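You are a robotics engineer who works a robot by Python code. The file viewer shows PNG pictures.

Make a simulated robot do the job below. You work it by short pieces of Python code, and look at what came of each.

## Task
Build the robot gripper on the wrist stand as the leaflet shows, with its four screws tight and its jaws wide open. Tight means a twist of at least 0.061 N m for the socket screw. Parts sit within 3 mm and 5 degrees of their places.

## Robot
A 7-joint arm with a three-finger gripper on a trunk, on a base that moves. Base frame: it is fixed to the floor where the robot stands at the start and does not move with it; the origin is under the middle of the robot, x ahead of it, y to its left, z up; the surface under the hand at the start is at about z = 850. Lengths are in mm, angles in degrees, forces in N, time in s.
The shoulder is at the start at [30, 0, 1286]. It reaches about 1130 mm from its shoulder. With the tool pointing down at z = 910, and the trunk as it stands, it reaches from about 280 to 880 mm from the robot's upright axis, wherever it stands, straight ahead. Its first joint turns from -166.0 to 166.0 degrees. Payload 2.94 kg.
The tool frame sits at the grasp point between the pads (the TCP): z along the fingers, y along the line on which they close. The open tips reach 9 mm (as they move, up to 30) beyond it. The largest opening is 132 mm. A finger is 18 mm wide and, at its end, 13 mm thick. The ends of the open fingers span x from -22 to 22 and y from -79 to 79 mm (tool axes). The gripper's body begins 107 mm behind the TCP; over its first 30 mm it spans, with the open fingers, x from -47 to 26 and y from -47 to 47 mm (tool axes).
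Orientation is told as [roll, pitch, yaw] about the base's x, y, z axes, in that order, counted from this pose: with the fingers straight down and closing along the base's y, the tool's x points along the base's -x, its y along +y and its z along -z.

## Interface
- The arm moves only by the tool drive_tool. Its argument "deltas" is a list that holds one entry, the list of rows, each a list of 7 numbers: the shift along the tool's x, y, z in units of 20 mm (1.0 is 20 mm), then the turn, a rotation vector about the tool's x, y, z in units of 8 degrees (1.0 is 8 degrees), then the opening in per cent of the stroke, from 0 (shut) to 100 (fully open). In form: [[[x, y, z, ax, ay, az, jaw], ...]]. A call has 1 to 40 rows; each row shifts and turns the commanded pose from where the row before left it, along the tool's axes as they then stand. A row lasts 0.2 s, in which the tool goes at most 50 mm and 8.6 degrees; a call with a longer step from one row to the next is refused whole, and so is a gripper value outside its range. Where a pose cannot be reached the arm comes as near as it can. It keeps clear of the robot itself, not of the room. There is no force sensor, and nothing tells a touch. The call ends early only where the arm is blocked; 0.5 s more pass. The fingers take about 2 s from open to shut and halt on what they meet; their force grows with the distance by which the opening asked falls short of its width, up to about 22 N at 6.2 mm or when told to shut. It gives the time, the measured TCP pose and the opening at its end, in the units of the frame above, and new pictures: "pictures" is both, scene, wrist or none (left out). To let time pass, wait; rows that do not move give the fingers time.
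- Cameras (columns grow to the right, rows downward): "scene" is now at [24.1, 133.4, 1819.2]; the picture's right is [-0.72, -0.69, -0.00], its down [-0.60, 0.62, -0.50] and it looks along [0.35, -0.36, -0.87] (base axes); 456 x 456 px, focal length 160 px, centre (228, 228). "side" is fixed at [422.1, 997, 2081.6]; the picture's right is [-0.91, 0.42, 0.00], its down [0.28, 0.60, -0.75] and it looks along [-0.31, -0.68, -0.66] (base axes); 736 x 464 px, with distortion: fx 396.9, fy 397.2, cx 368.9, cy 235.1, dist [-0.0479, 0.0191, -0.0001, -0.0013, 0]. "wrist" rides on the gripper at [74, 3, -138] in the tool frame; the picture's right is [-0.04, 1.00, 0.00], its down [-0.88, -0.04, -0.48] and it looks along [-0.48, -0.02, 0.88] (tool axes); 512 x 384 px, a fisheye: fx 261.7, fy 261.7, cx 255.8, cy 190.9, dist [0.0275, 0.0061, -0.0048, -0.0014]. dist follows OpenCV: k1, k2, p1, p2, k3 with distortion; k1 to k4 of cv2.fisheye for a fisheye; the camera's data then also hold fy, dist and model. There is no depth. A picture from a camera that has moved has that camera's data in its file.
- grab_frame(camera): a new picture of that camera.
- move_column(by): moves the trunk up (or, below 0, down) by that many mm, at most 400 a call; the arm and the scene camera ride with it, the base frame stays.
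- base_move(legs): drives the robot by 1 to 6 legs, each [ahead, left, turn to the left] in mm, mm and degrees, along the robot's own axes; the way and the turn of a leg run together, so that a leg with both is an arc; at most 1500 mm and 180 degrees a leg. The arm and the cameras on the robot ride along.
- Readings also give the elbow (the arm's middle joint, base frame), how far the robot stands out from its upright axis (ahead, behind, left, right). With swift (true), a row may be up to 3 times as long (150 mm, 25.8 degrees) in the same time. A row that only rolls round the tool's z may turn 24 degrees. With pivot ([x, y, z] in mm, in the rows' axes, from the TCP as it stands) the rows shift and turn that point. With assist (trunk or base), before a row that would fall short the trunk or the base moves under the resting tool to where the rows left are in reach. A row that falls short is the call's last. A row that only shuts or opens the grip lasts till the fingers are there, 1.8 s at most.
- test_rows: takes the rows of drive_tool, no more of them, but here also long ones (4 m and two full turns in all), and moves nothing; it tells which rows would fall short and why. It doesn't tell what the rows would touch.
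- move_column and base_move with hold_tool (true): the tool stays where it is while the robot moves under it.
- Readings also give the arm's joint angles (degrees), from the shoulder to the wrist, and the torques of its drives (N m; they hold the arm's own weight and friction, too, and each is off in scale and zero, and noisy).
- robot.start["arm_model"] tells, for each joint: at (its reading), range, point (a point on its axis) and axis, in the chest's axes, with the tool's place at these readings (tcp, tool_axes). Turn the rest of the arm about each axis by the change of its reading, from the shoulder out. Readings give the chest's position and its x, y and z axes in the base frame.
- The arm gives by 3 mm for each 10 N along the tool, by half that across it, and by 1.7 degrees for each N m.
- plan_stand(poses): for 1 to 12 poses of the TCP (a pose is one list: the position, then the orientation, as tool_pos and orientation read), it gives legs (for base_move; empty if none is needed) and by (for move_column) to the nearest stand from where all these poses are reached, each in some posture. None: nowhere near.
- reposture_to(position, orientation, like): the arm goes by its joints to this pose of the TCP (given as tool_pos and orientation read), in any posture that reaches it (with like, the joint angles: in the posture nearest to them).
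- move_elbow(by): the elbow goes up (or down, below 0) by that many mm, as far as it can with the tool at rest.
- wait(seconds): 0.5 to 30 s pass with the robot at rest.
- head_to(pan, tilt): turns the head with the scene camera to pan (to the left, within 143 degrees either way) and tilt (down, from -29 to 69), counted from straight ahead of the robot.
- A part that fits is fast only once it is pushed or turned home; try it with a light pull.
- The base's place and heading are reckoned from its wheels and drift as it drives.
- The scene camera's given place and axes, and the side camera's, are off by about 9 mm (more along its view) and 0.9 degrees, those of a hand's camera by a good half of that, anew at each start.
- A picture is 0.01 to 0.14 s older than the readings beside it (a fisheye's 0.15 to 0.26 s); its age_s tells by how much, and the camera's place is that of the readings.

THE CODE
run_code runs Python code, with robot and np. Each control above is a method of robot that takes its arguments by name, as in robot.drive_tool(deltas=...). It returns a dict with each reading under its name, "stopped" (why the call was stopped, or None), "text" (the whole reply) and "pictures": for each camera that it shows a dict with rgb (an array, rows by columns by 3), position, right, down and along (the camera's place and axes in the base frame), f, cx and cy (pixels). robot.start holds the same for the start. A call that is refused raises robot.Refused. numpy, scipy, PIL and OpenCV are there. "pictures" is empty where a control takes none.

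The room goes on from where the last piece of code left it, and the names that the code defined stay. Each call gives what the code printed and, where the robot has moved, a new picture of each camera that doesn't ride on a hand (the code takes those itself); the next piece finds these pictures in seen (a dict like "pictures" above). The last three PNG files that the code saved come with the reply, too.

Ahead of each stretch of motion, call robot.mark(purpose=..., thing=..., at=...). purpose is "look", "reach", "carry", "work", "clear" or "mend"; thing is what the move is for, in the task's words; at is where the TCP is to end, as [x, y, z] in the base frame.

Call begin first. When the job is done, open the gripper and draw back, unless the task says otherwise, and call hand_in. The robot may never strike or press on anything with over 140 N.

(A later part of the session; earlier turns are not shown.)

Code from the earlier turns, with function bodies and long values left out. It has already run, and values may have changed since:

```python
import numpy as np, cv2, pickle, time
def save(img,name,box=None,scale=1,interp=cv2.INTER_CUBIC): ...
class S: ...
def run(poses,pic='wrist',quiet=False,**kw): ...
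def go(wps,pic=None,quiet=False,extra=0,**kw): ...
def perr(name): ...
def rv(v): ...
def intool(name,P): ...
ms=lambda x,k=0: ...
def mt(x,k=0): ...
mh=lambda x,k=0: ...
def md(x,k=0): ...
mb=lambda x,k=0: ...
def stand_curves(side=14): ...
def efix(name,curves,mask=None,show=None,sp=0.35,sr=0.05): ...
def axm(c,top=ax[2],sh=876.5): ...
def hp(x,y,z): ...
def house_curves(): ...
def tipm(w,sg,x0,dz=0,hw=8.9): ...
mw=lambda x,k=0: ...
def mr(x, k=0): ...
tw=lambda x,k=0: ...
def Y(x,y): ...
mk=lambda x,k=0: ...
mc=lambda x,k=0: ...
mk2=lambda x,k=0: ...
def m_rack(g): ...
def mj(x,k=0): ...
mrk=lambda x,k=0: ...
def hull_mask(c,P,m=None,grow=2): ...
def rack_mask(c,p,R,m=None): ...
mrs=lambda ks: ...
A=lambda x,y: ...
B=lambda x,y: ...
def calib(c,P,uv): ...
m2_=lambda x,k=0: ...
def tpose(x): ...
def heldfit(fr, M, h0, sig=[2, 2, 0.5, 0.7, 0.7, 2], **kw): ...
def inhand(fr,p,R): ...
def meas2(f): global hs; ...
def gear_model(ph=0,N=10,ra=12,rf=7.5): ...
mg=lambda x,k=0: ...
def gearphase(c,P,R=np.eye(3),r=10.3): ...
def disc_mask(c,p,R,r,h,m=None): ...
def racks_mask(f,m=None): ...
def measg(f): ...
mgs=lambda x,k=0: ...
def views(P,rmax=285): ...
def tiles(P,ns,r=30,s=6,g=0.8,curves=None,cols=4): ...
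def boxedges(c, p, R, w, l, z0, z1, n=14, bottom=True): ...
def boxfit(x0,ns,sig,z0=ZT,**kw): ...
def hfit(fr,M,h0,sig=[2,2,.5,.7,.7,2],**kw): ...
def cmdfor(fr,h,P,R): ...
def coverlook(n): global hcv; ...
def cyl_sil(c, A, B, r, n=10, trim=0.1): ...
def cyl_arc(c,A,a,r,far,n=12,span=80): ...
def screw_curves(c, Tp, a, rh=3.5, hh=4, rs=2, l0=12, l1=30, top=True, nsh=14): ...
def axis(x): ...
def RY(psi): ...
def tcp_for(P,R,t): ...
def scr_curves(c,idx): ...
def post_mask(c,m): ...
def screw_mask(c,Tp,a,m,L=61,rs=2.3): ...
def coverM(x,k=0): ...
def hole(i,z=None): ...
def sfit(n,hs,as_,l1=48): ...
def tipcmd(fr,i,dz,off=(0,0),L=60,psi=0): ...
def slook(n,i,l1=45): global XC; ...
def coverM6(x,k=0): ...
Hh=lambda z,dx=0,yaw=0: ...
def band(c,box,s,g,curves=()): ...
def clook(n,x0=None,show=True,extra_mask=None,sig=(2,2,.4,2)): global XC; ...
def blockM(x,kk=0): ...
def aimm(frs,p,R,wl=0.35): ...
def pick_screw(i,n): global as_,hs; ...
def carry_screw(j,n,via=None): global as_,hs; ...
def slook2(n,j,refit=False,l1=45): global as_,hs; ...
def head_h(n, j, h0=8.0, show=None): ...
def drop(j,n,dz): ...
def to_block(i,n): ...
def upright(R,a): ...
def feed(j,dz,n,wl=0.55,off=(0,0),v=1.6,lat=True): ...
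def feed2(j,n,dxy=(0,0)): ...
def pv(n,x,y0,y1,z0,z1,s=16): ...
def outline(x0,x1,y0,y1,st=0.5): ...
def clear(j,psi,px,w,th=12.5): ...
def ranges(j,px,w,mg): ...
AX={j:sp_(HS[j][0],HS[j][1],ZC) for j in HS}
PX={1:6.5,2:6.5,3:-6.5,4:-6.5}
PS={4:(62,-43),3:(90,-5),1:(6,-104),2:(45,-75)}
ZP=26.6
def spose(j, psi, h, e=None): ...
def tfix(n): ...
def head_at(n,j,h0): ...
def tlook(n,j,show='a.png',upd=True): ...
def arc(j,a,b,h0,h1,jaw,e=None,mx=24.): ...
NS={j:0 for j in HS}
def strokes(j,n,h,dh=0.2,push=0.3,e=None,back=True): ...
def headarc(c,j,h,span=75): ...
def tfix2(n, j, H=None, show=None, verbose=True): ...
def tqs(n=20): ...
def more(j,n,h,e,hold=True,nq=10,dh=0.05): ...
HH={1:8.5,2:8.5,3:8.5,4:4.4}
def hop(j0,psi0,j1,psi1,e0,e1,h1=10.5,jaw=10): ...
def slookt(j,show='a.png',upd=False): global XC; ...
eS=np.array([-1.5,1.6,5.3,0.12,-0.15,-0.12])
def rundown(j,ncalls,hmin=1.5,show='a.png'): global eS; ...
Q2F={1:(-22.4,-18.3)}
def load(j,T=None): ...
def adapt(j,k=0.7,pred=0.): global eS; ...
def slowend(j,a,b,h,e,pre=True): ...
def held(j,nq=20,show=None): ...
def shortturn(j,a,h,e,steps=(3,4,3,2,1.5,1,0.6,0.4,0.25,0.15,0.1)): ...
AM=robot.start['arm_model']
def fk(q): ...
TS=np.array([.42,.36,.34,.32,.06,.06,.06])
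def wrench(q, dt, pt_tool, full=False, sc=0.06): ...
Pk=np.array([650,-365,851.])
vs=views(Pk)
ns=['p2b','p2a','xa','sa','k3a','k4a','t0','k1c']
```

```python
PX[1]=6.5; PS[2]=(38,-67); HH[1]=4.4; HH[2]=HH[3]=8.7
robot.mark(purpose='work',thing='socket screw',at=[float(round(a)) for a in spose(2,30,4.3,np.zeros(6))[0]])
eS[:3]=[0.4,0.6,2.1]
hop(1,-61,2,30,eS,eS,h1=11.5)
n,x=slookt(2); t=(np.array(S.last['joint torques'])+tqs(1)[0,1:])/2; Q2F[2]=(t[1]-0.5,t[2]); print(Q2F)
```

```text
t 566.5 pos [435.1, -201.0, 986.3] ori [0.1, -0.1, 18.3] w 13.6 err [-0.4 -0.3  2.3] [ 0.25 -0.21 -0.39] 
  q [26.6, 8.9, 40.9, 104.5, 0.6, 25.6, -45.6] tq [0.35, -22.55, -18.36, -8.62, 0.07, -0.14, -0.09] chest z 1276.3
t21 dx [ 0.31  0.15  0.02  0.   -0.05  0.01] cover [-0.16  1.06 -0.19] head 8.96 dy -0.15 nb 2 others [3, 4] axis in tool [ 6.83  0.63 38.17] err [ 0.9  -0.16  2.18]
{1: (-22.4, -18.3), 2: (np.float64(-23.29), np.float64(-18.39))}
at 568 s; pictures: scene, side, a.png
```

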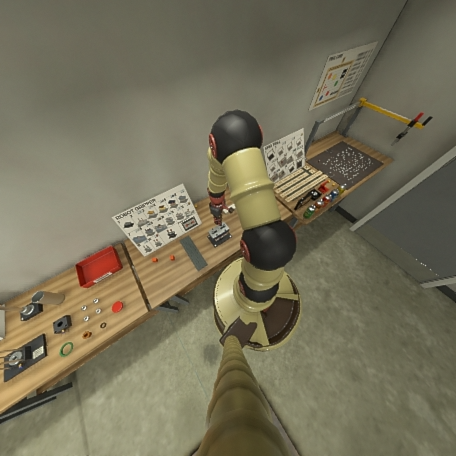

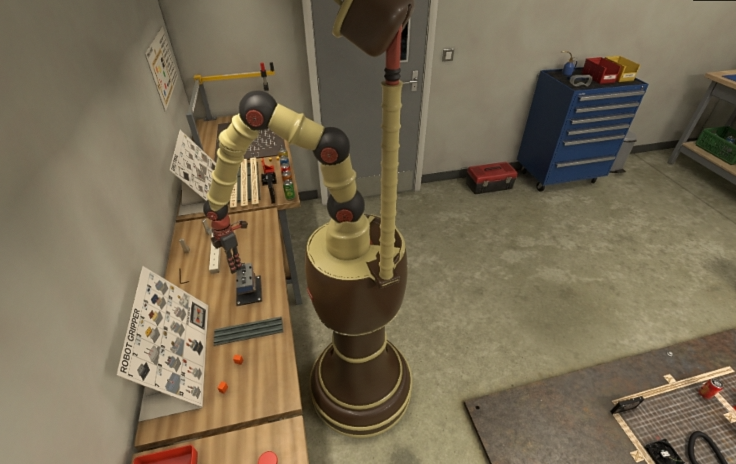

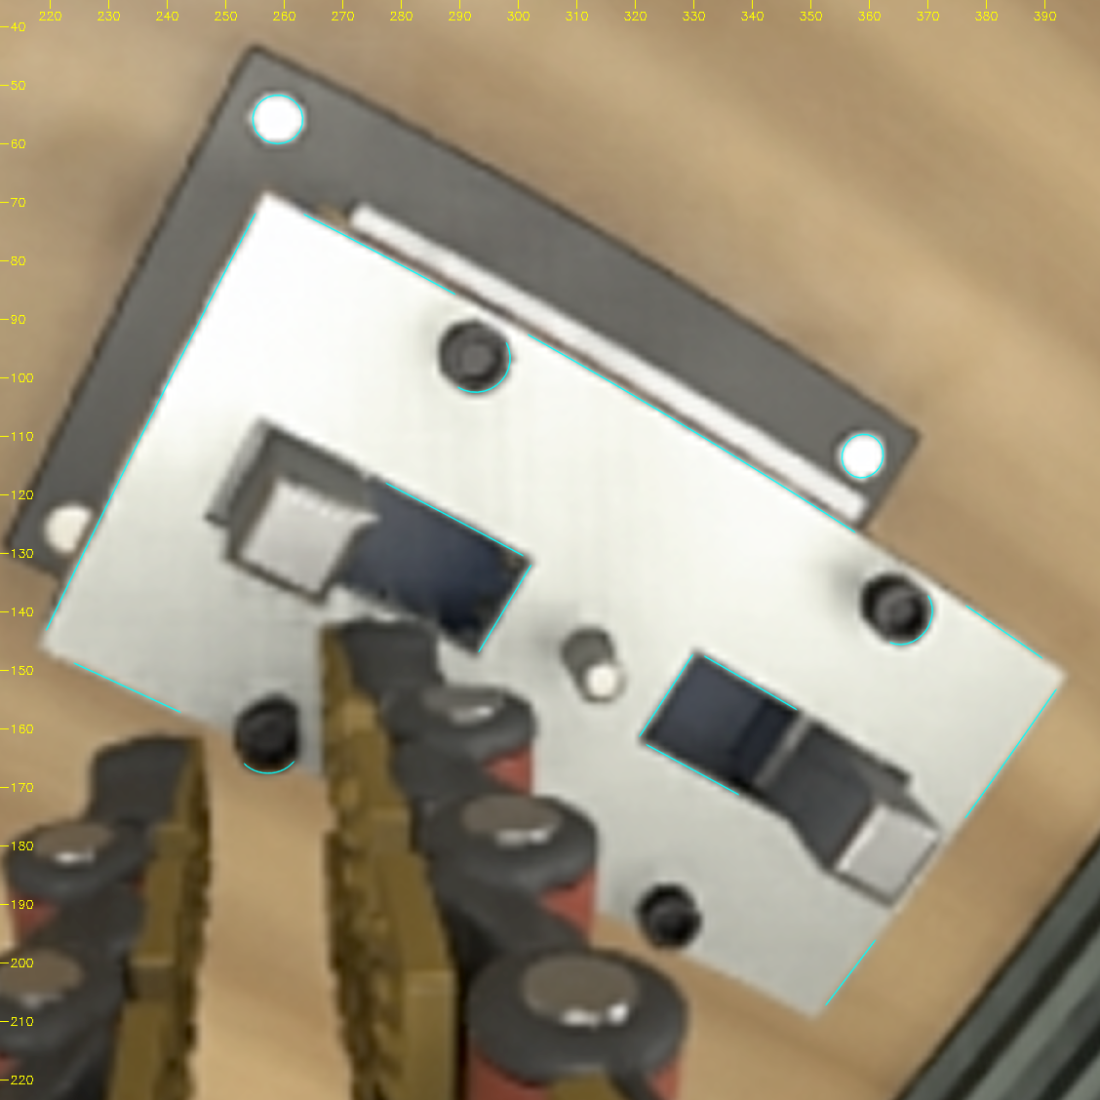

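```python
Q2F[2]=(-22.9,-18.4); eS[:3]=[0.5,0.1,2.2]; HH[2]=8.85
def rundown(j,plan_,hmin=3.2,show='a.png'):
    global eS
    a,b=PS[j]; dh=abs(a-b)/360*0.7
    for per in plan_:
        h=max(HH[j]-4.0,hmin); d=min(dh,(h-hmin)/per)
        r=strokes(j,per,h,dh=d,push=0.15,e=eS); HH[j]=max(HH[j]-per*dh,4.4)
        if r['stopped']: return False
        adapt(j,0.6)
    exp=HH[j]; n,x=slookt(j,show=show); HH[j]=0.7*exp+0.3*x[9]
    e=perr(n)[0]; eS[:2]=0.5*eS[:2]+0.5*e[:2]; print('strokes',NS[j],'expected %.2f'%exp,'tips %.2f'%(intool(n,AX[j])[2]-ZP),'eS',eS[:3]); return abs(x[9]-exp)<0.9
go([(*spose(2,34,8,eS),9),(*spose(2,38,4.8,eS),9)],v=5,acc=5,blend=1,quiet=True)
if rundown(2,[3,3],show=None): rundown(2,[3,3])
```

```text
t 579.3 pos [437.1, -199.6, 977.7] ori [0.1, 0.1, 26.8] w 12.5 err [ 2.1 -0.2  1.1] [ 0.16 -0.02  0.11] 
  q [26.4, 9.4, 41.7, 104.0, 0.4, 24.8, -53.5] tq [-0.53, -22.06, -18.1, -8.39, -0.16, 0.07, -0.08] chest z 1276.3
   load 0.6 eS [ 1.47 -0.08  1.52]
t 589.7 pos [435.1, -200.0, 977.7] ori [-0.2, -0.1, 26.8] w 12.1 err [ 1.1 -0.8  1. ] [-0.01 -0.33  0.11] 
  q [26.4, 9.1, 42.1, 104.1, -0.1, 24.4, -53.1] tq [-0.01, -22.6, -18.35, -7.42, -0.16, -0.05, -0.04] chest z 1276.3
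   load 0.2 eS [ 1.24 -0.5   1.22]
t22 dx [-0.02 -0.5  -0.21 -0.07 -0.03 -0.01] cover [-0.11  0.94 -0.17] head 7.66 dy -0.27 nb 2 others [3, 4] axis in tool [ 5.68 -0.22 29.24] err [ 0.64 -0.32  0.54]
strokes 6 expected 7.62 tips 2.64 eS [ 0.94 -0.41  1.22]
t 601.1 pos [436.3, -198.2, 976.7] ori [0.0, 0.0, 26.8] w 11.5 err [1.8 0.7 0.1] [ 0.12 -0.15  0.11] 
  q [26.1, 9.2, 42.2, 103.8, 0.1, 24.6, -53.0] tq [0.04, -20.71, -15.7, -6.43, -0.37, 0.03, -0.08] chest z 1276.1
   load 2.9 eS [ 1.43  0.25 -1.17]
t 611.6 pos [434.7, -200.0, 978.0] ori [-0.1, 0.0, 26.8] w 11.5 err [ 0.6 -0.4 -1. ] [ 0.03 -0.19  0.11] 
  q [26.4, 8.7, 42.5, 103.7, 0.1, 24.7, -53.2] tq [-0.16, -22.79, -18.37, -8.7, -0.14, 0.02, -0.01] chest z 1276.0
   load 0.1 eS [ 0.96 -0.17 -1.05]
t23 dx [-0.32 -0.71  1.01 -0.01  0.02 -0.01] cover [-0.38  1.02 -0.06] head 6.12 dy -0.03 nb 1 others [3, 4] axis in tool [ 6.85  0.51 30.27] err [ 1.99 -0.15 -0.7 ]
strokes 12 expected 6.41 tips 3.67 eS [ 1.48 -0.16 -1.05]
at 612 s; pictures: scene, side, a.png
```

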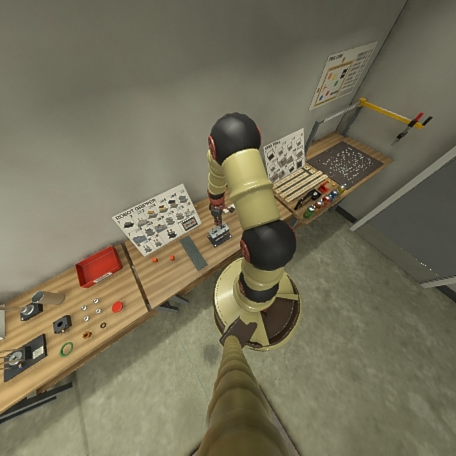

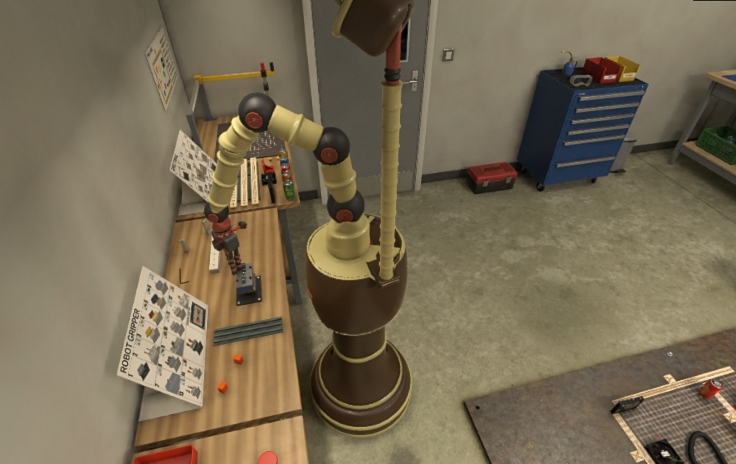

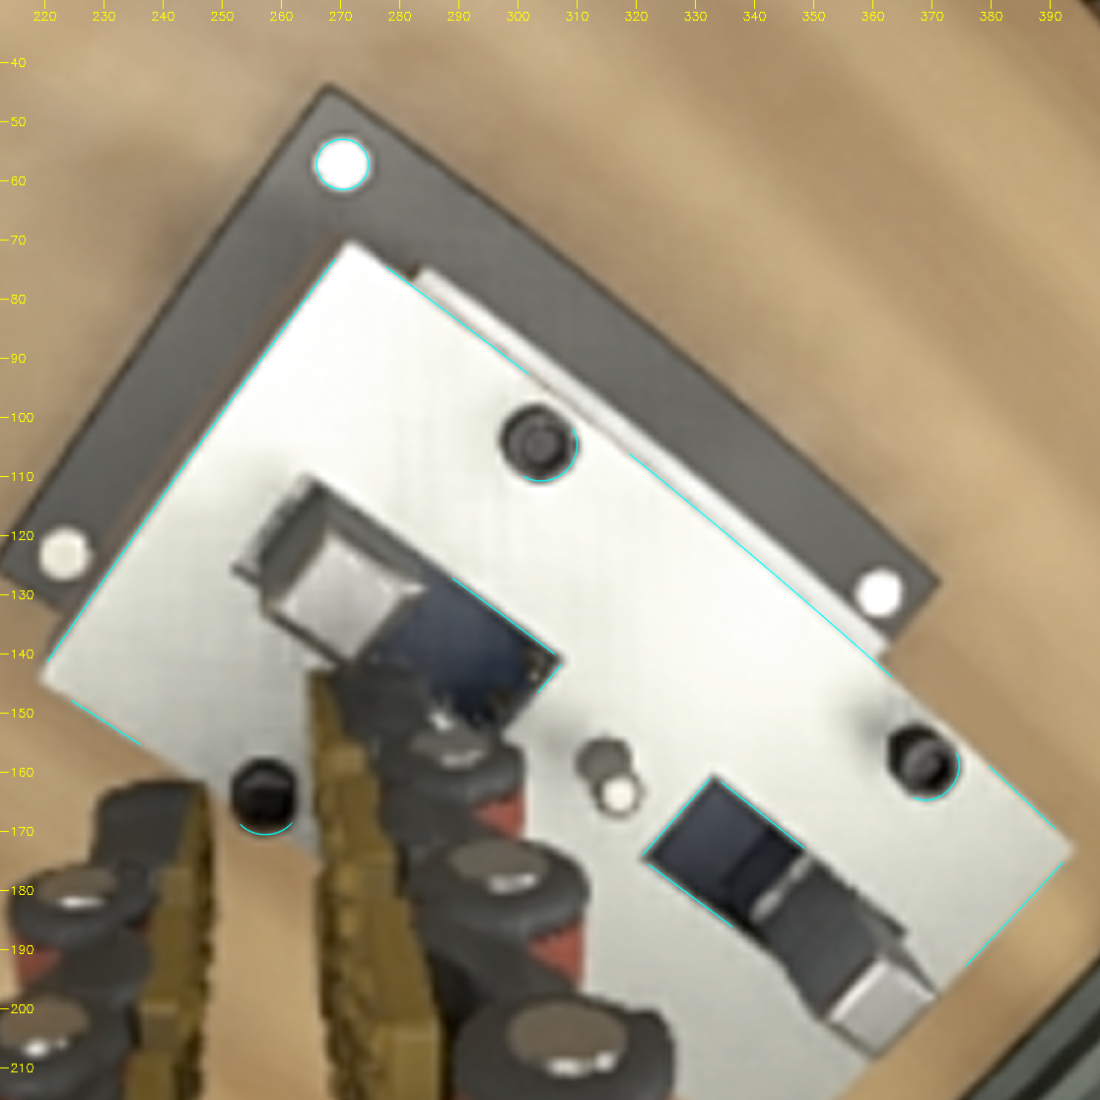

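```python
def rundown(j,plan_,hmin=3.3,show='a.png',pred=0.):
    global eS
    a,b=PS[j]; dh=abs(a-b)/360*0.7
    for per in plan_:
        h=max(HH[j]-4.0,hmin); d=min(dh,(h-hmin)/per)
        r=strokes(j,per,h,dh=d,push=0.15,e=eS); HH[j]=max(HH[j]-per*dh,4.4)
        if r['stopped']: return False
        adapt(j,0.6,pred)
    exp=HH[j]; n,x=slookt(j,show=show); HH[j]=0.7*exp+0.3*x[9]
    e=perr(n)[0]; eS[:2]=0.5*eS[:2]+0.5*e[:2]; print('strokes',NS[j],'expected %.2f'%exp,'tips %.2f'%(intool(n,AX[j])[2]-ZP),'eS',eS[:3]); return abs(x[9]-exp)<0.9
eS[2]=-1.4
if rundown(2,[3,3,2],show='b.png',pred=-0.5):
    PS[3]=(88,-4)
    robot.mark(purpose='work',thing='socket screw',at=[float(round(a)) for a in spose(3,75,4.8,np.zeros(6))[0]])
    eS[2]+=0.3
    hop(2,38,3,72,eS,eS,h1=12)
    n,x=slookt(3); t=(np.array(S.last['joint torques'])+tqs(1)[0,1:])/2; Q2F[3]=(t[1]-0.3,t[2]); print(Q2F)
```

```text
t 623.0 pos [435.5, -199.3, 978.0] ori [-0.2, -0.1, 26.8] w 12.0 err [ 1.5 -0.2 -1.3] [-0.01 -0.33  0.11] 
  q [26.2, 8.8, 42.4, 103.8, 0.0, 24.7, -53.1] tq [-0.16, -23.47, -18.34, -8.36, -0.16, -0.02, -0.01] chest z 1276.0
   load -0.2 eS [ 1.49 -0.16 -1.83]
t 634.1 pos [437.1, -199.0, 979.8] ori [-0.1, 0.2, 26.8] w 12.0 err [3.1 0.1 0.1] [-0.06 -0.02  0.11] 
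  q [26.1, 8.7, 42.5, 103.3, -0.4, 25.4, -52.5] tq [-0.66, -21.01, -17.49, -8.17, 0.26, -0.16, -0.08] chest z 1276.0
   load 1.6 eS [ 2.46  0.02 -2.12]
t 650.4 pos [435.5, -198.3, 979.5] ori [-0.1, -0.4, 26.4] w 12.0 err [ 2.5  1.  -0.5] [ 0.21 -0.55 -0.29] 
  q [26.4, 8.3, 42.6, 103.8, 0.5, 24.8, -53.3] tq [0.79, -21.83, -16.79, -7.22, -0.17, 0.11, -0.08] chest z 1276.0
   load 1.6 eS [ 2.47  0.62 -2.62]
t24 dx [-0.07 -0.22  0.9  -0.03 -0.02 -0.03] cover [-0.25  1.   -0.15] head 5.49 dy -0.09 nb 2 others [3, 4] axis in tool [ 6.56 -0.7  32.52] err [2.1  0.49 0.54]
strokes 20 expected 4.69 tips 5.92 eS [ 2.28  0.56 -2.62]
t 653.0 pos [388.3, -139.3, 988.2] ori [-0.3, 0.1, 60.8] w 12.9 err [ 1.7  0.4 -0.7] [-0.11 -0.36  0.11] 
  q [21.2, 0.6, 44.7, 113.3, -0.2, 21.1, -81.8] tq [0.29, -18.17, -17.13, -7.17, -0.12, 0.03, 0.02] chest z 1276.3
t25 dx [ 0.08 -0.03  0.14 -0.04 -0.01  0.06] cover [-0.46  0.93 -0.24] head 8.01 dy 0.03 nb 1 others [1, 2, 4] axis in tool [-6.09 -0.47 40.78] err [ 2.12  1.23 -0.13]
{1: (-22.4, -18.3), 2: (-22.9, -18.4), 3: (np.float64(-18.785), np.float64(-16.740000000000002))}
at 654 s; pictures: scene, side, b.png, a.png
```

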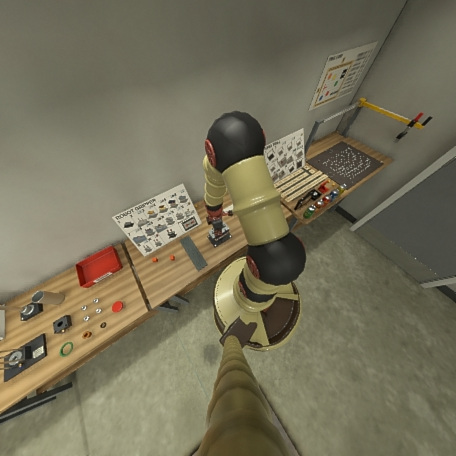

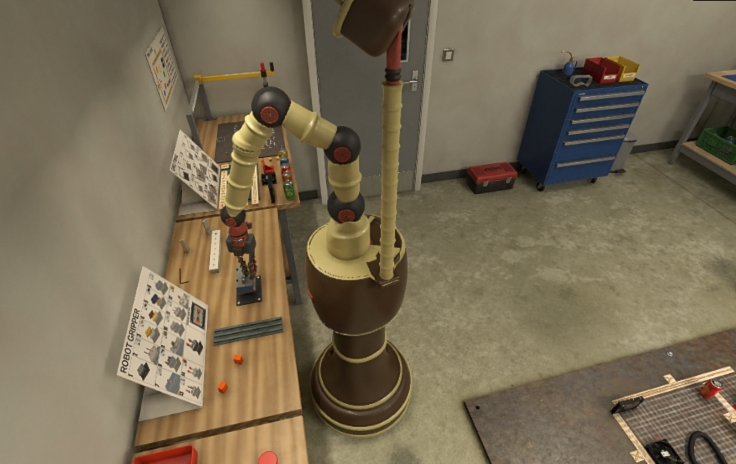

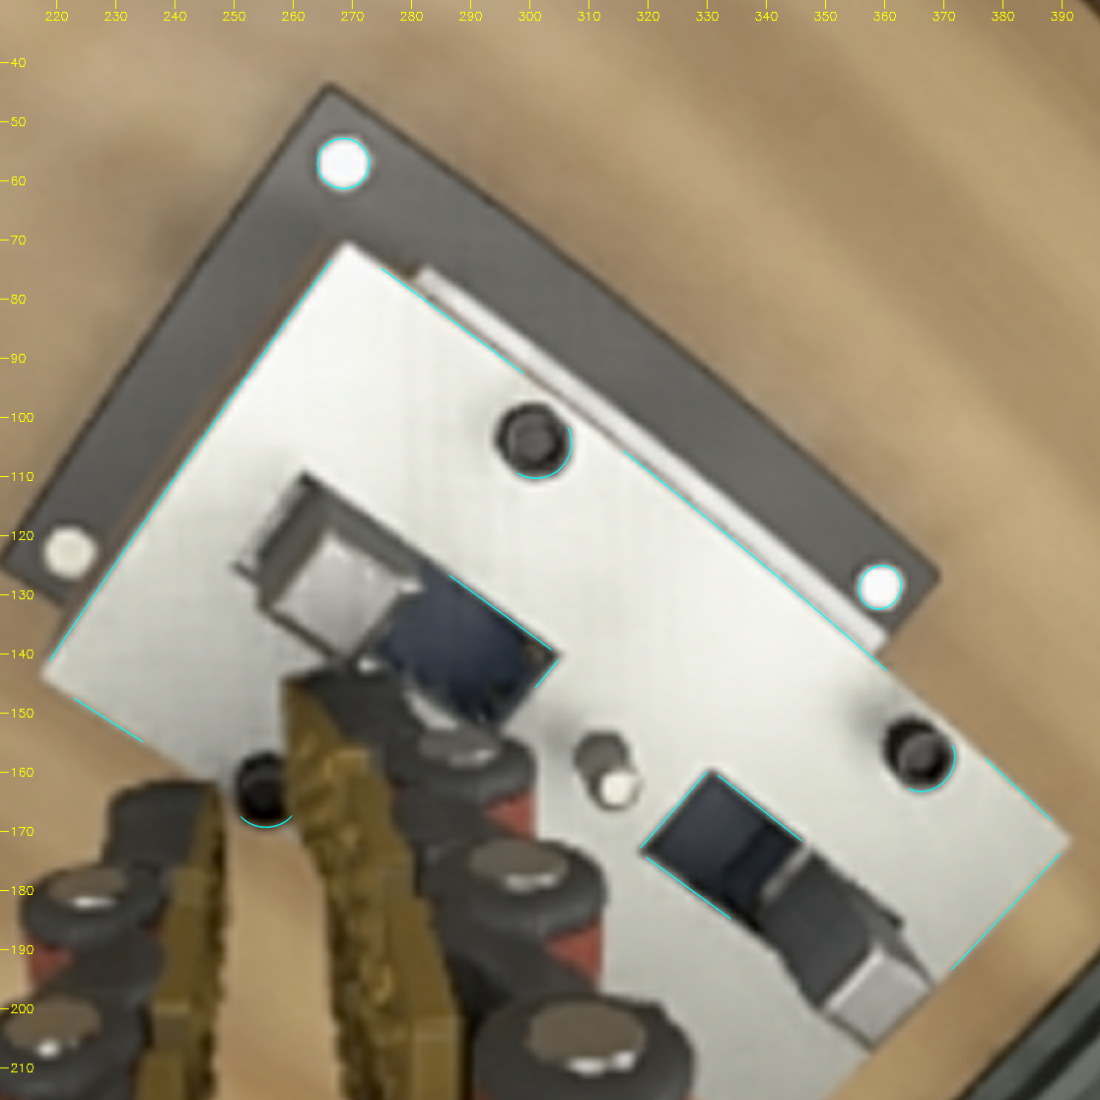

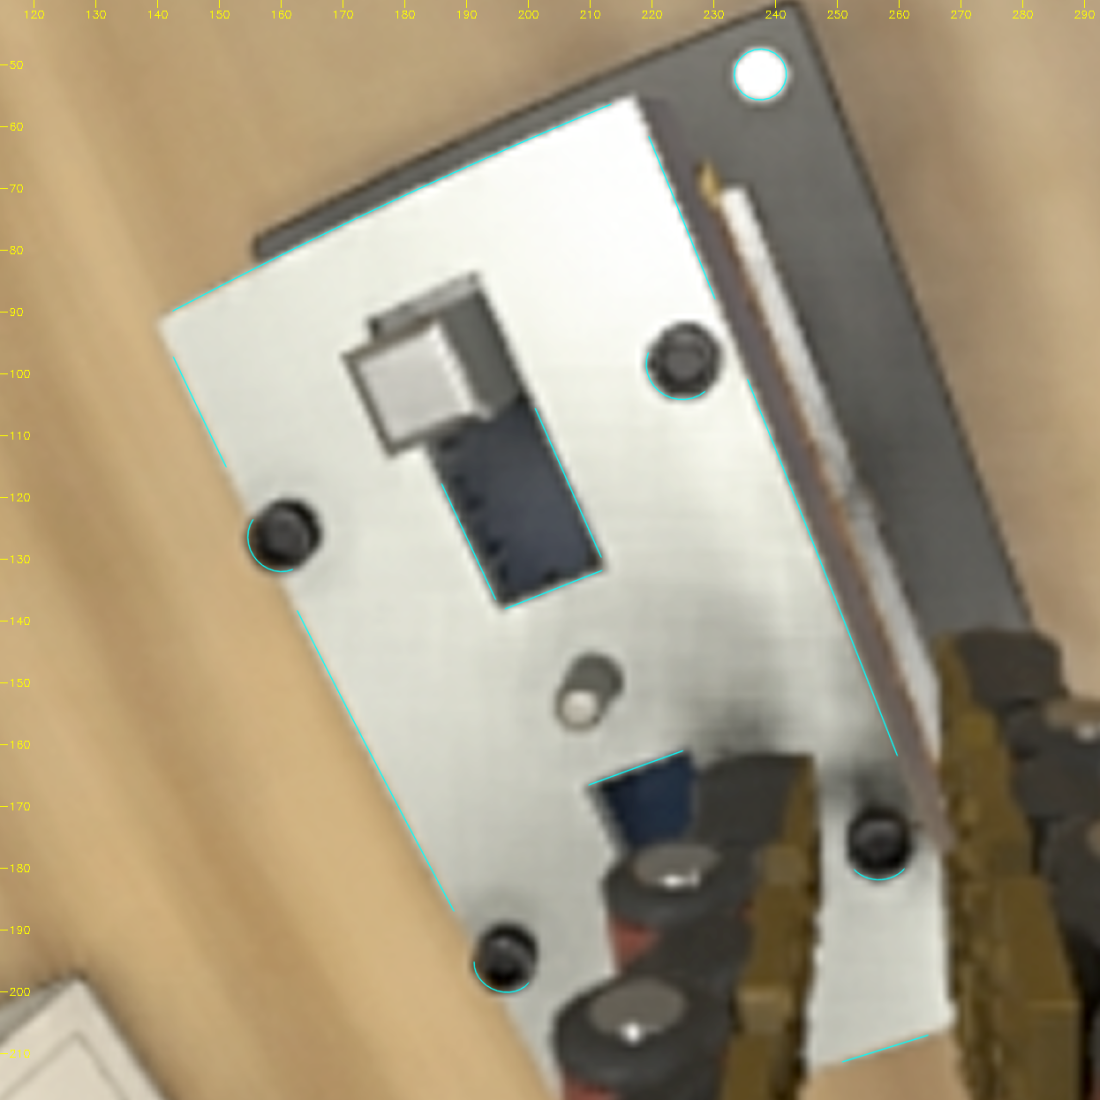

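```python
HH[2]=5.35; HH[3]=8.6; Q2F[3]=(-18.8,-16.8)
def rundown(j,plan_,hmin=3.0,show='a.png',pred=0.):
    global eS
    a,b=PS[j]; dh=abs(a-b)/360*0.7
    for i,per in enumerate(plan_):
        h=max(HH[j]-4.2,hmin); d=min(dh,(h-hmin)/per)
        r=strokes(j,per,h,dh=d,push=0.15,e=eS); exp=max(HH[j]-per*dh,4.4); t0=np.array(r['joint torques'])
        if r['stopped']: return False
        HH[j]=exp; n,x=slookt(j,show=show if i==len(plan_)-1 else None); HH[j]=0.75*exp+0.25*x[9]
        e=perr(n)[0].copy(); tips=intool(n,AX[j])[2]-ZP; L=load(j,(t0+np.array(S.last['joint torques']))/2)
        if tips<2.9 and L>0.9: e[2]-=L
        eS=eS.copy(); eS[:3]=0.35*eS[:3]+0.65*e; eS[2]+=pred
        print('   strokes',NS[j],'expected %.2f got %.2f'%(exp,x[9]),'tips %.2f load %.1f'%(tips,L),'eS',eS[:3])
        if abs(x[9]-exp)>1.2: return False
    return True
eS[:3]=[2.1,0.9,0.0]
go([(*spose(3,80,8,eS),9),(*spose(3,88,4.5,eS),9)],v=5,acc=5,blend=1,quiet=True)
rundown(3,[3,3,3,3],pred=0.15)
```

```text
t 665.7 pos [391.1, -139.4, 977.6] ori [-0.2, 0.3, 77.1] w 12.3 err [ 2.6  1.3 -0.9] [-0.22 -0.28  0.42] 
  q [21.1, 2.6, 44.6, 112.7, -0.7, 19.8, -97.5] tq [-0.05, -19.4, -16.75, -6.79, -0.09, 0.06, 0.02] chest z 1276.3
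t26 dx [-0.46  1.08  0.33  0.01  0.    0.07] cover [-0.38  0.93 -0.31] head 7.92 dy -0.04 nb 0 others [1, 2, 4] axis in tool [-6.59  0.22 29.27] err [ 2.52  0.89 -1.15]
   strokes 3 expected 8.06 got 7.92 tips 2.67 load -0.4 eS [ 2.37  0.89 -0.6 ]
t 677.1 pos [391.9, -138.8, 977.1] ori [0.2, 0.2, 76.9] w 12.0 err [ 3.7  1.9 -1.4] [-0.03  0.09  0.21] 
  q [21.0, 3.3, 44.0, 112.9, -0.5, 19.7, -97.4] tq [0.42, -18.34, -15.96, -6.13, 0.02, 0.22, 0.1] chest z 1276.3
t27 dx [ 0.16 -1.15  0.34 -0.    0.    0.03] cover [-0.45  0.82 -0.3 ] head 6.93 dy 0.16 nb 0 others [1, 2, 4] axis in tool [-5.44  1.05 29.06] err [ 3.84  1.77 -1.4 ]
   strokes 6 expected 7.49 got 6.93 tips 2.46 load 0.7 eS [ 3.33  1.46 -0.97]
t 689.0 pos [391.4, -138.7, 977.1] ori [0.0, 0.2, 77.0] w 12.0 err [ 4.2  2.6 -1.5] [-0.07 -0.1   0.31] 
  q [21.0, 3.4, 43.7, 113.1, -0.4, 19.6, -97.6] tq [-0.44, -18.28, -17.24, -7.05, -0.05, 0.02, 0.09] chest z 1276.3
t28 dx [ 0.32 -1.16  0.37 -0.    0.    0.06] cover [-0.51  0.77 -0.33] head 6.54 dy 0.14 nb 0 others [1, 2, 4] axis in tool [-5.41  0.62 29.07] err [ 4.43  2.43 -1.48]
   strokes 9 expected 6.81 got 6.54 tips 2.47 load -0.1 eS [ 4.05  2.09 -1.15]
t 699.6 pos [391.1, -140.6, 977.2] ori [-0.2, -0.2, 76.9] w 12.4 err [ 4.6  1.3 -1.5] [ 0.27 -0.39  0.21] 
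  q [21.4, 3.1, 43.8, 113.4, 0.4, 19.3, -98.8] tq [0.66, -18.72, -16.82, -6.05, 0.02, -0.22, -0.01] chest z 1276.3
t29 dx [-0.48  0.33  0.06 -0.04 -0.04  0.07] cover [-0.46  0.85 -0.39] head 5.78 dy 0.04 nb 1 others [1, 2, 4] axis in tool [-6.34  0.   29.09] err [ 4.15  2.2  -1.67]
   strokes 12 expected 6.21 got 5.78 tips 2.49 load 0.0 eS [ 4.11  2.16 -1.34]
at 700 s; pictures: scene, side, a.png
```

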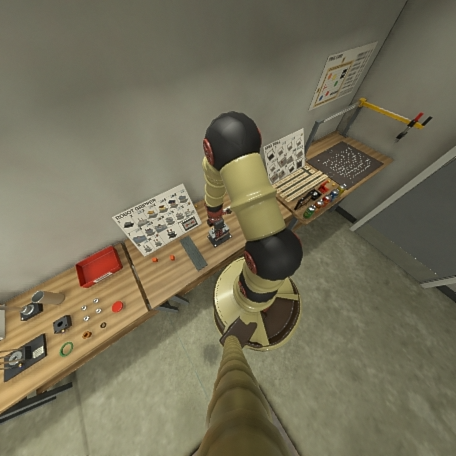

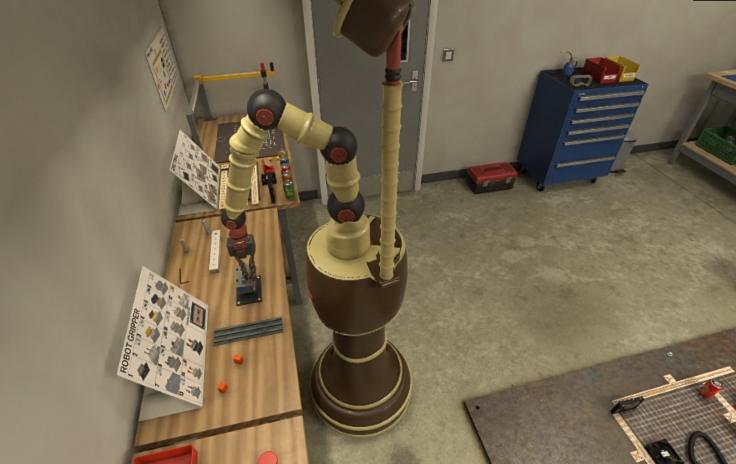

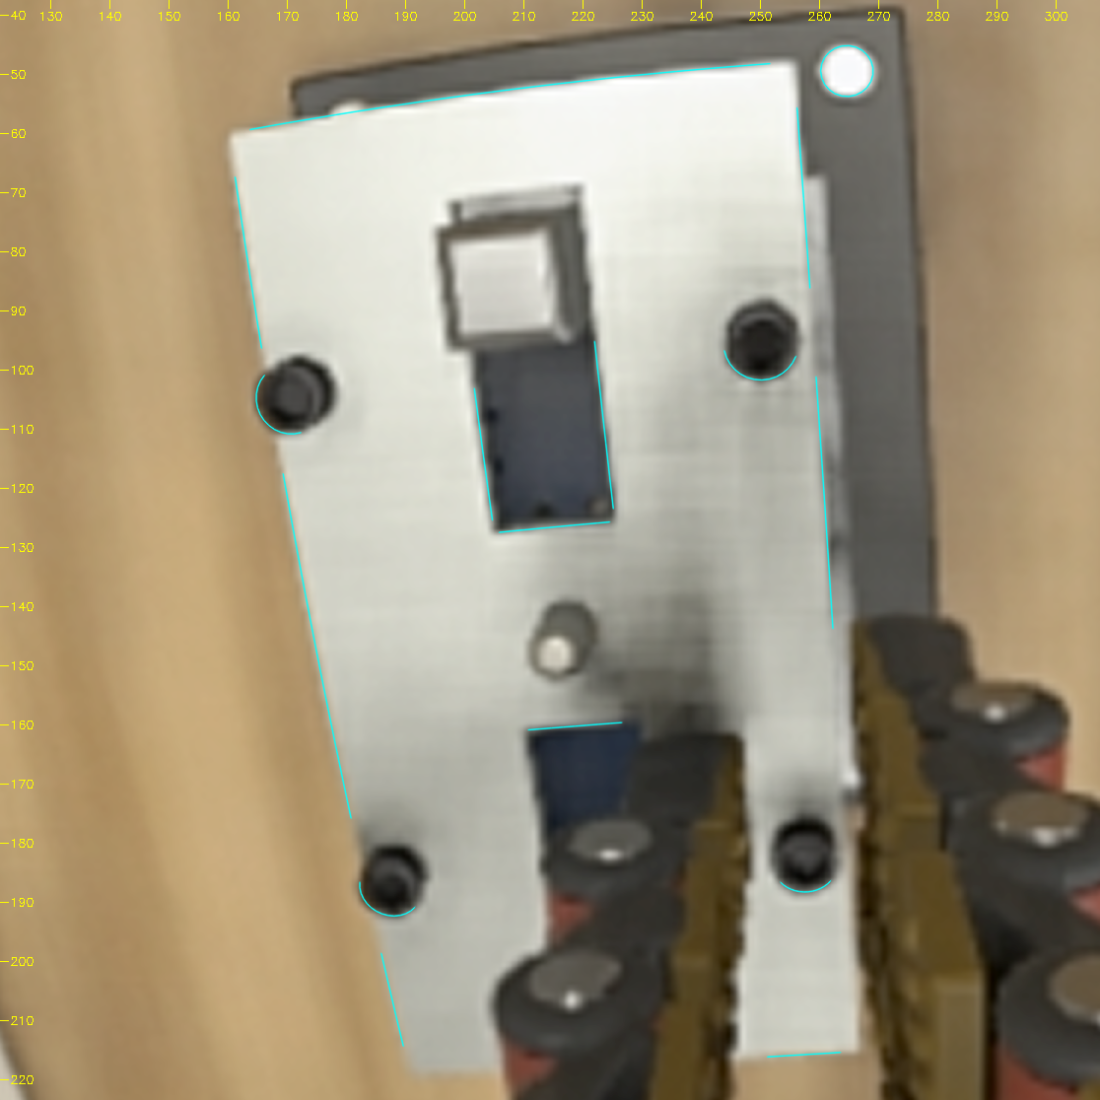

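```python
Q2F[3]=(-19.4,-17.0); eS[2]=-1.9; HH[3]=6.3
rundown(3,[3,3,3,2],pred=-0.1)
```

```text
t 710.5 pos [390.6, -138.0, 977.8] ori [-0.1, 0.0, 76.8] w 11.7 err [ 4.1  4.  -1.7] [ 0.1  -0.25  0.11] 
  q [21.1, 3.2, 43.7, 113.4, 0.1, 19.4, -97.9] tq [-0.19, -19.86, -16.57, -6.8, -0.11, -0.11, 0.0] chest z 1276.3
t30 dx [ 0.17 -0.74  0.09  0.03 -0.07  0.08] cover [-0.41  0.78 -0.38] head 5.15 dy -0.06 nb 1 others [1, 2, 4] axis in tool [-4.69  1.04 29.92] err [ 5.56  3.71 -1.57]
   strokes 15 expected 5.76 got 5.15 tips 3.32 load -0.1 eS [ 5.05  3.17 -1.78]
t 721.8 pos [391.0, -139.0, 977.3] ori [-0.3, 0.1, 76.9] w 12.4 err [ 5.5  4.  -2.1] [-0.05 -0.42  0.21] 
  q [21.1, 3.1, 43.8, 113.4, 0.0, 19.1, -98.0] tq [0.62, -19.8, -17.32, -6.71, 0.07, 0.0, 0.0] chest z 1276.3
t31 dx [ 0.46  0.14  0.04  0.02 -0.07  0.08] cover [-0.5   0.77 -0.37] head 4.48 dy 0.19 nb 1 others [1, 2, 4] axis in tool [-5.43  0.61 29.44] err [ 5.89  4.1  -1.94]
   strokes 18 expected 5.07 got 4.48 tips 2.84 load 0.1 eS [ 5.6   3.78 -1.98]
t 733.1 pos [392.3, -139.4, 978.2] ori [0.0, -0.1, 76.8] w 11.8 err [ 7.3  4.2 -1.4] [ 0.22 -0.17  0.11] 
  q [21.3, 3.2, 43.8, 113.1, 0.6, 19.8, -98.7] tq [-0.44, -19.91, -17.52, -7.42, 0.14, 0.12, 0.03] chest z 1276.3
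t32 dx [-0.33  0.    0.21  0.01  0.02  0.02] cover [-0.57  0.98 -0.42] head 4.65 dy 0.03 nb 0 others [1, 2, 4] axis in tool [-5.6   0.87 29.87] err [ 6.87  4.33 -1.73]
   strokes 21 expected 4.40 got 4.65 tips 3.27 load -0.2 eS [ 6.42  4.13 -1.92]
t 740.7 pos [392.9, -140.0, 977.8] ori [-0.2, 0.0, 76.8] w 12.0 err [ 8.7  4.  -1.7] [ 0.07 -0.34  0.11] 
  q [21.3, 2.8, 44.2, 113.0, 0.2, 19.6, -98.3] tq [-0.61, -19.26, -16.53, -7.09, -0.15, -0.13, 0.06] chest z 1276.4
t33 dx [-0.25  0.06  0.3  -0.    0.01  0.04] cover [-0.52  0.88 -0.39] head 4.45 dy -0.04 nb 0 others [1, 2, 4] axis in tool [-5.95  1.26 30.26] err [ 7.88  4.36 -1.26]
   strokes 23 expected 4.40 got 4.45 tips 3.66 load 0.1 eS [ 7.37  4.28 -1.59]
at 741 s; pictures: scene, side, a.png
```

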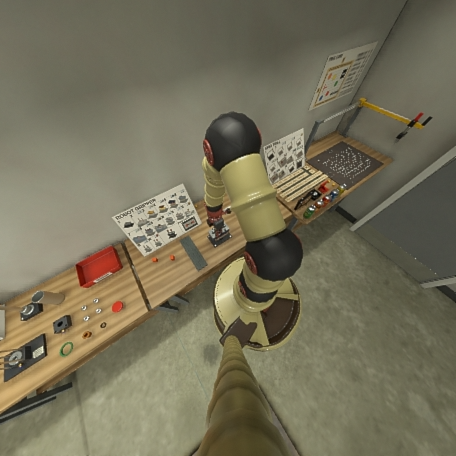

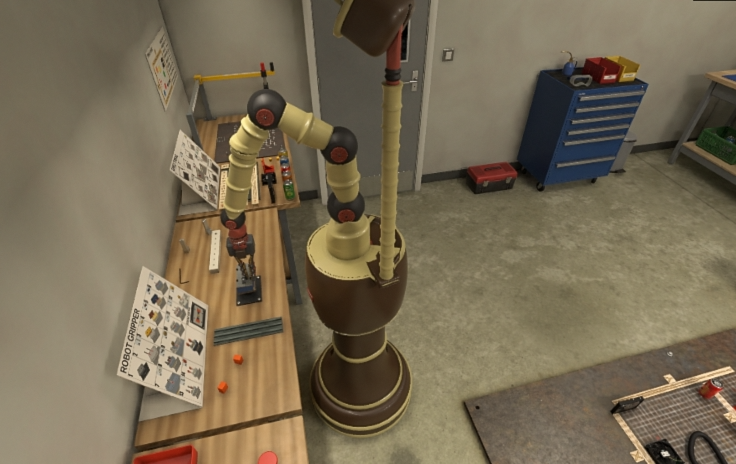

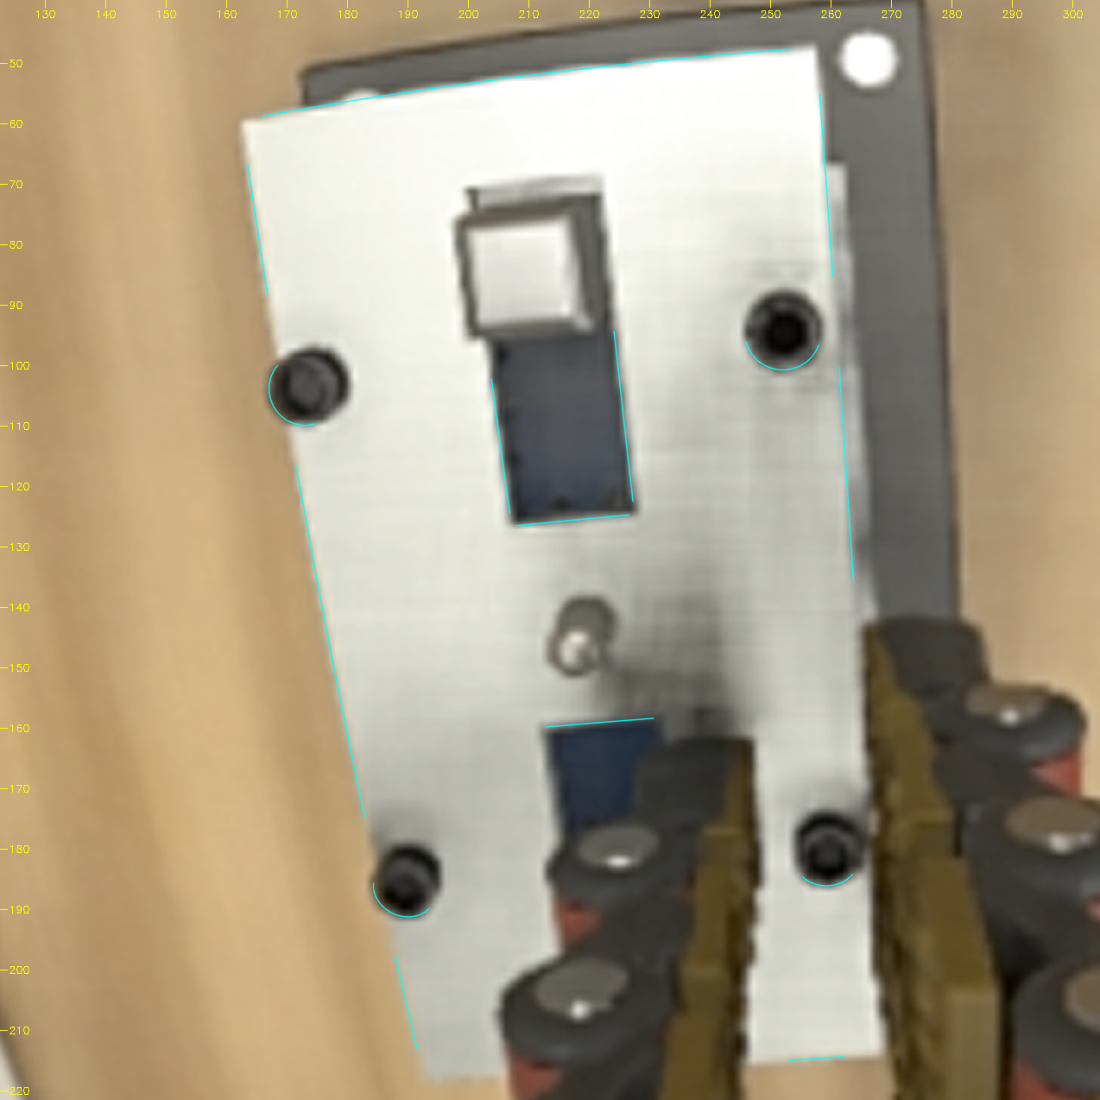

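```python
HH[3]=4.5
d=np.array([7.7,4.3,-1.4]); S.p=S.p+d; eS[:3]=0
robot.mark(purpose='work',thing='socket screw',at=[float(round(a)) for a in spose(2,38,3,np.zeros(6))[0]])
hop(3,88,2,32,eS,eS,h1=9)
n,x=slookt(2)
eS[:3]=0.3*eS[:3]+0.7*perr(n)[0]
```

```text
t 744.0 pos [435.8, -197.4, 983.1] ori [0.0, 0.0, 20.6] w 12.8 err [ 0.   2.5 -0.5] [ 0.12 -0.15 -0.09] 
  q [26.5, 9.8, 41.4, 104.4, 0.2, 24.2, -47.2] tq [-0.62, -22.6, -18.78, -8.1, -0.22, 0.01, -0.02] chest z 1282.7
t34 dx [-0.8  -1.07  0.17 -0.02 -0.03  0.  ] cover [-0.4   1.03 -0.29] head 5.72 dy -0.02 nb 2 others [3, 4] axis in tool [ 5.81 -0.83 34.8 ] err [-0.92  0.39 -0.8 ]
at 744 s; pictures: scene, side, a.png
```

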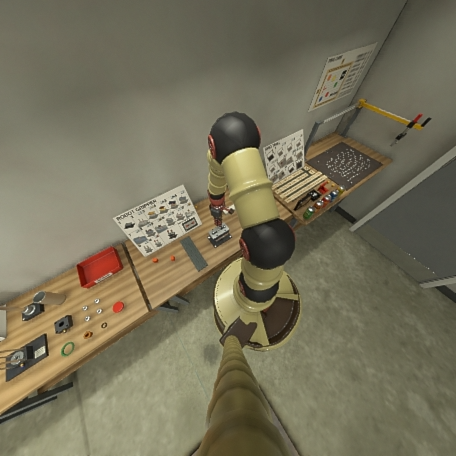

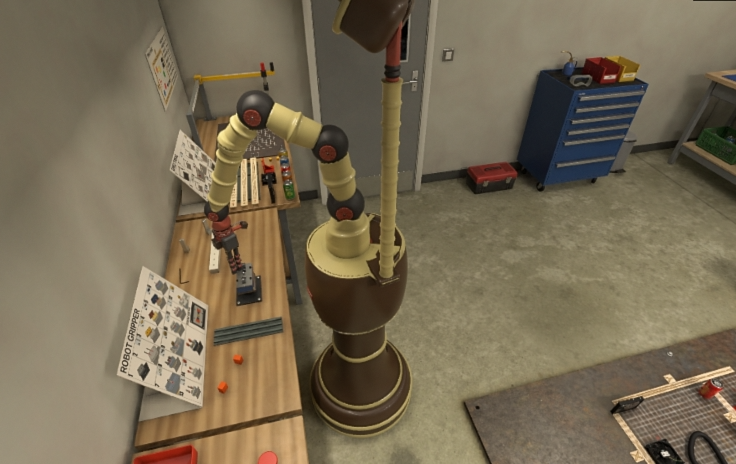

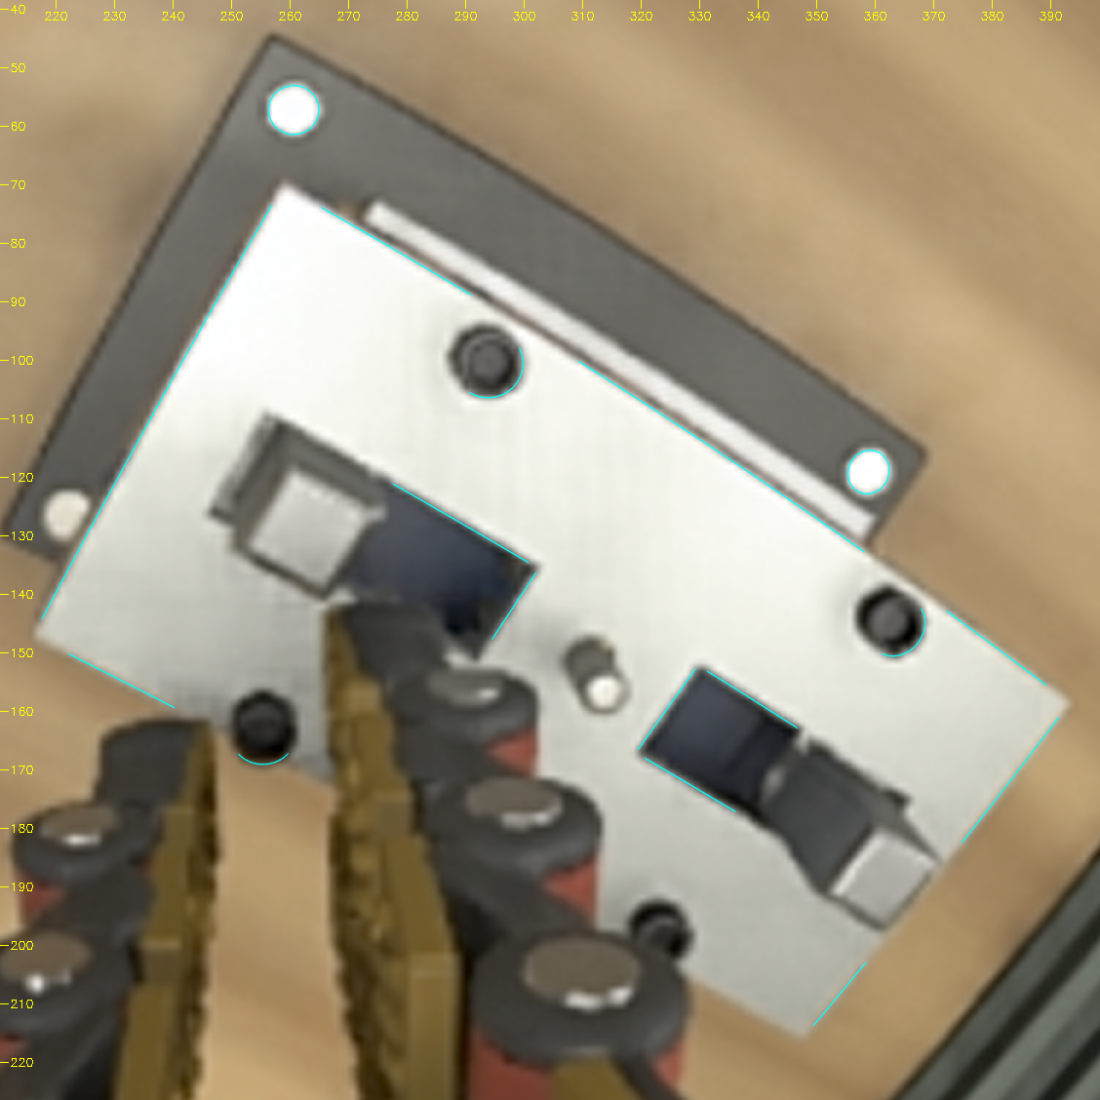

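```python
HH[2]=5.6; eS[2]=-0.8
go([(*spose(2,38,3.0,eS),9)],v=4,acc=4,quiet=True)
rundown(2,[3,2],hmin=3.0,pred=-0.2)
```

```text
t 756.1 pos [436.6, -198.8, 978.8] ori [0.0, 0.2, 26.8] w 12.1 err [0.5 0.8 0.4] [0.03 0.03 0.11] 
  q [26.2, 10.1, 42.0, 103.8, -0.3, 24.0, -52.8] tq [0.52, -23.21, -18.23, -7.91, -0.15, 0.05, 0.02] chest z 1282.7
t35 dx [-0.06 -0.23  0.53 -0.03 -0.02  0.03] cover [-0.35  0.92 -0.3 ] head 4.87 dy -0.16 nb 1 others [3, 4] axis in tool [ 7.18 -0.14 30.25] err [ 0.06  0.61 -0.17]
   strokes 23 expected 4.99 got 4.87 tips 3.65 load -0.1 eS [-0.19  0.49 -0.59]
t 763.8 pos [436.2, -198.6, 978.3] ori [0.3, 0.0, 26.5] w 11.5 err [0.5 1.2 0.1] [ 0.39 -0.02 -0.19] 
  q [26.4, 9.8, 42.5, 103.4, 0.5, 24.2, -53.5] tq [0.51, -22.21, -18.25, -8.52, -0.17, 0.15, 0.04] chest z 1282.7
t36 dx [-1.07  0.35 -0.24  0.04 -0.06  0.03] cover [-0.29  0.9  -0.29] head 4.96 dy -0.21 nb 1 others [3, 4] axis in tool [ 7.01 -0.5  30.05] err [ 0.18  0.93 -0.14]
   strokes 25 expected 4.55 got 4.96 tips 3.45 load -0.1 eS [ 0.05  0.77 -0.5 ]
at 764 s; pictures: scene, side, a.png
```

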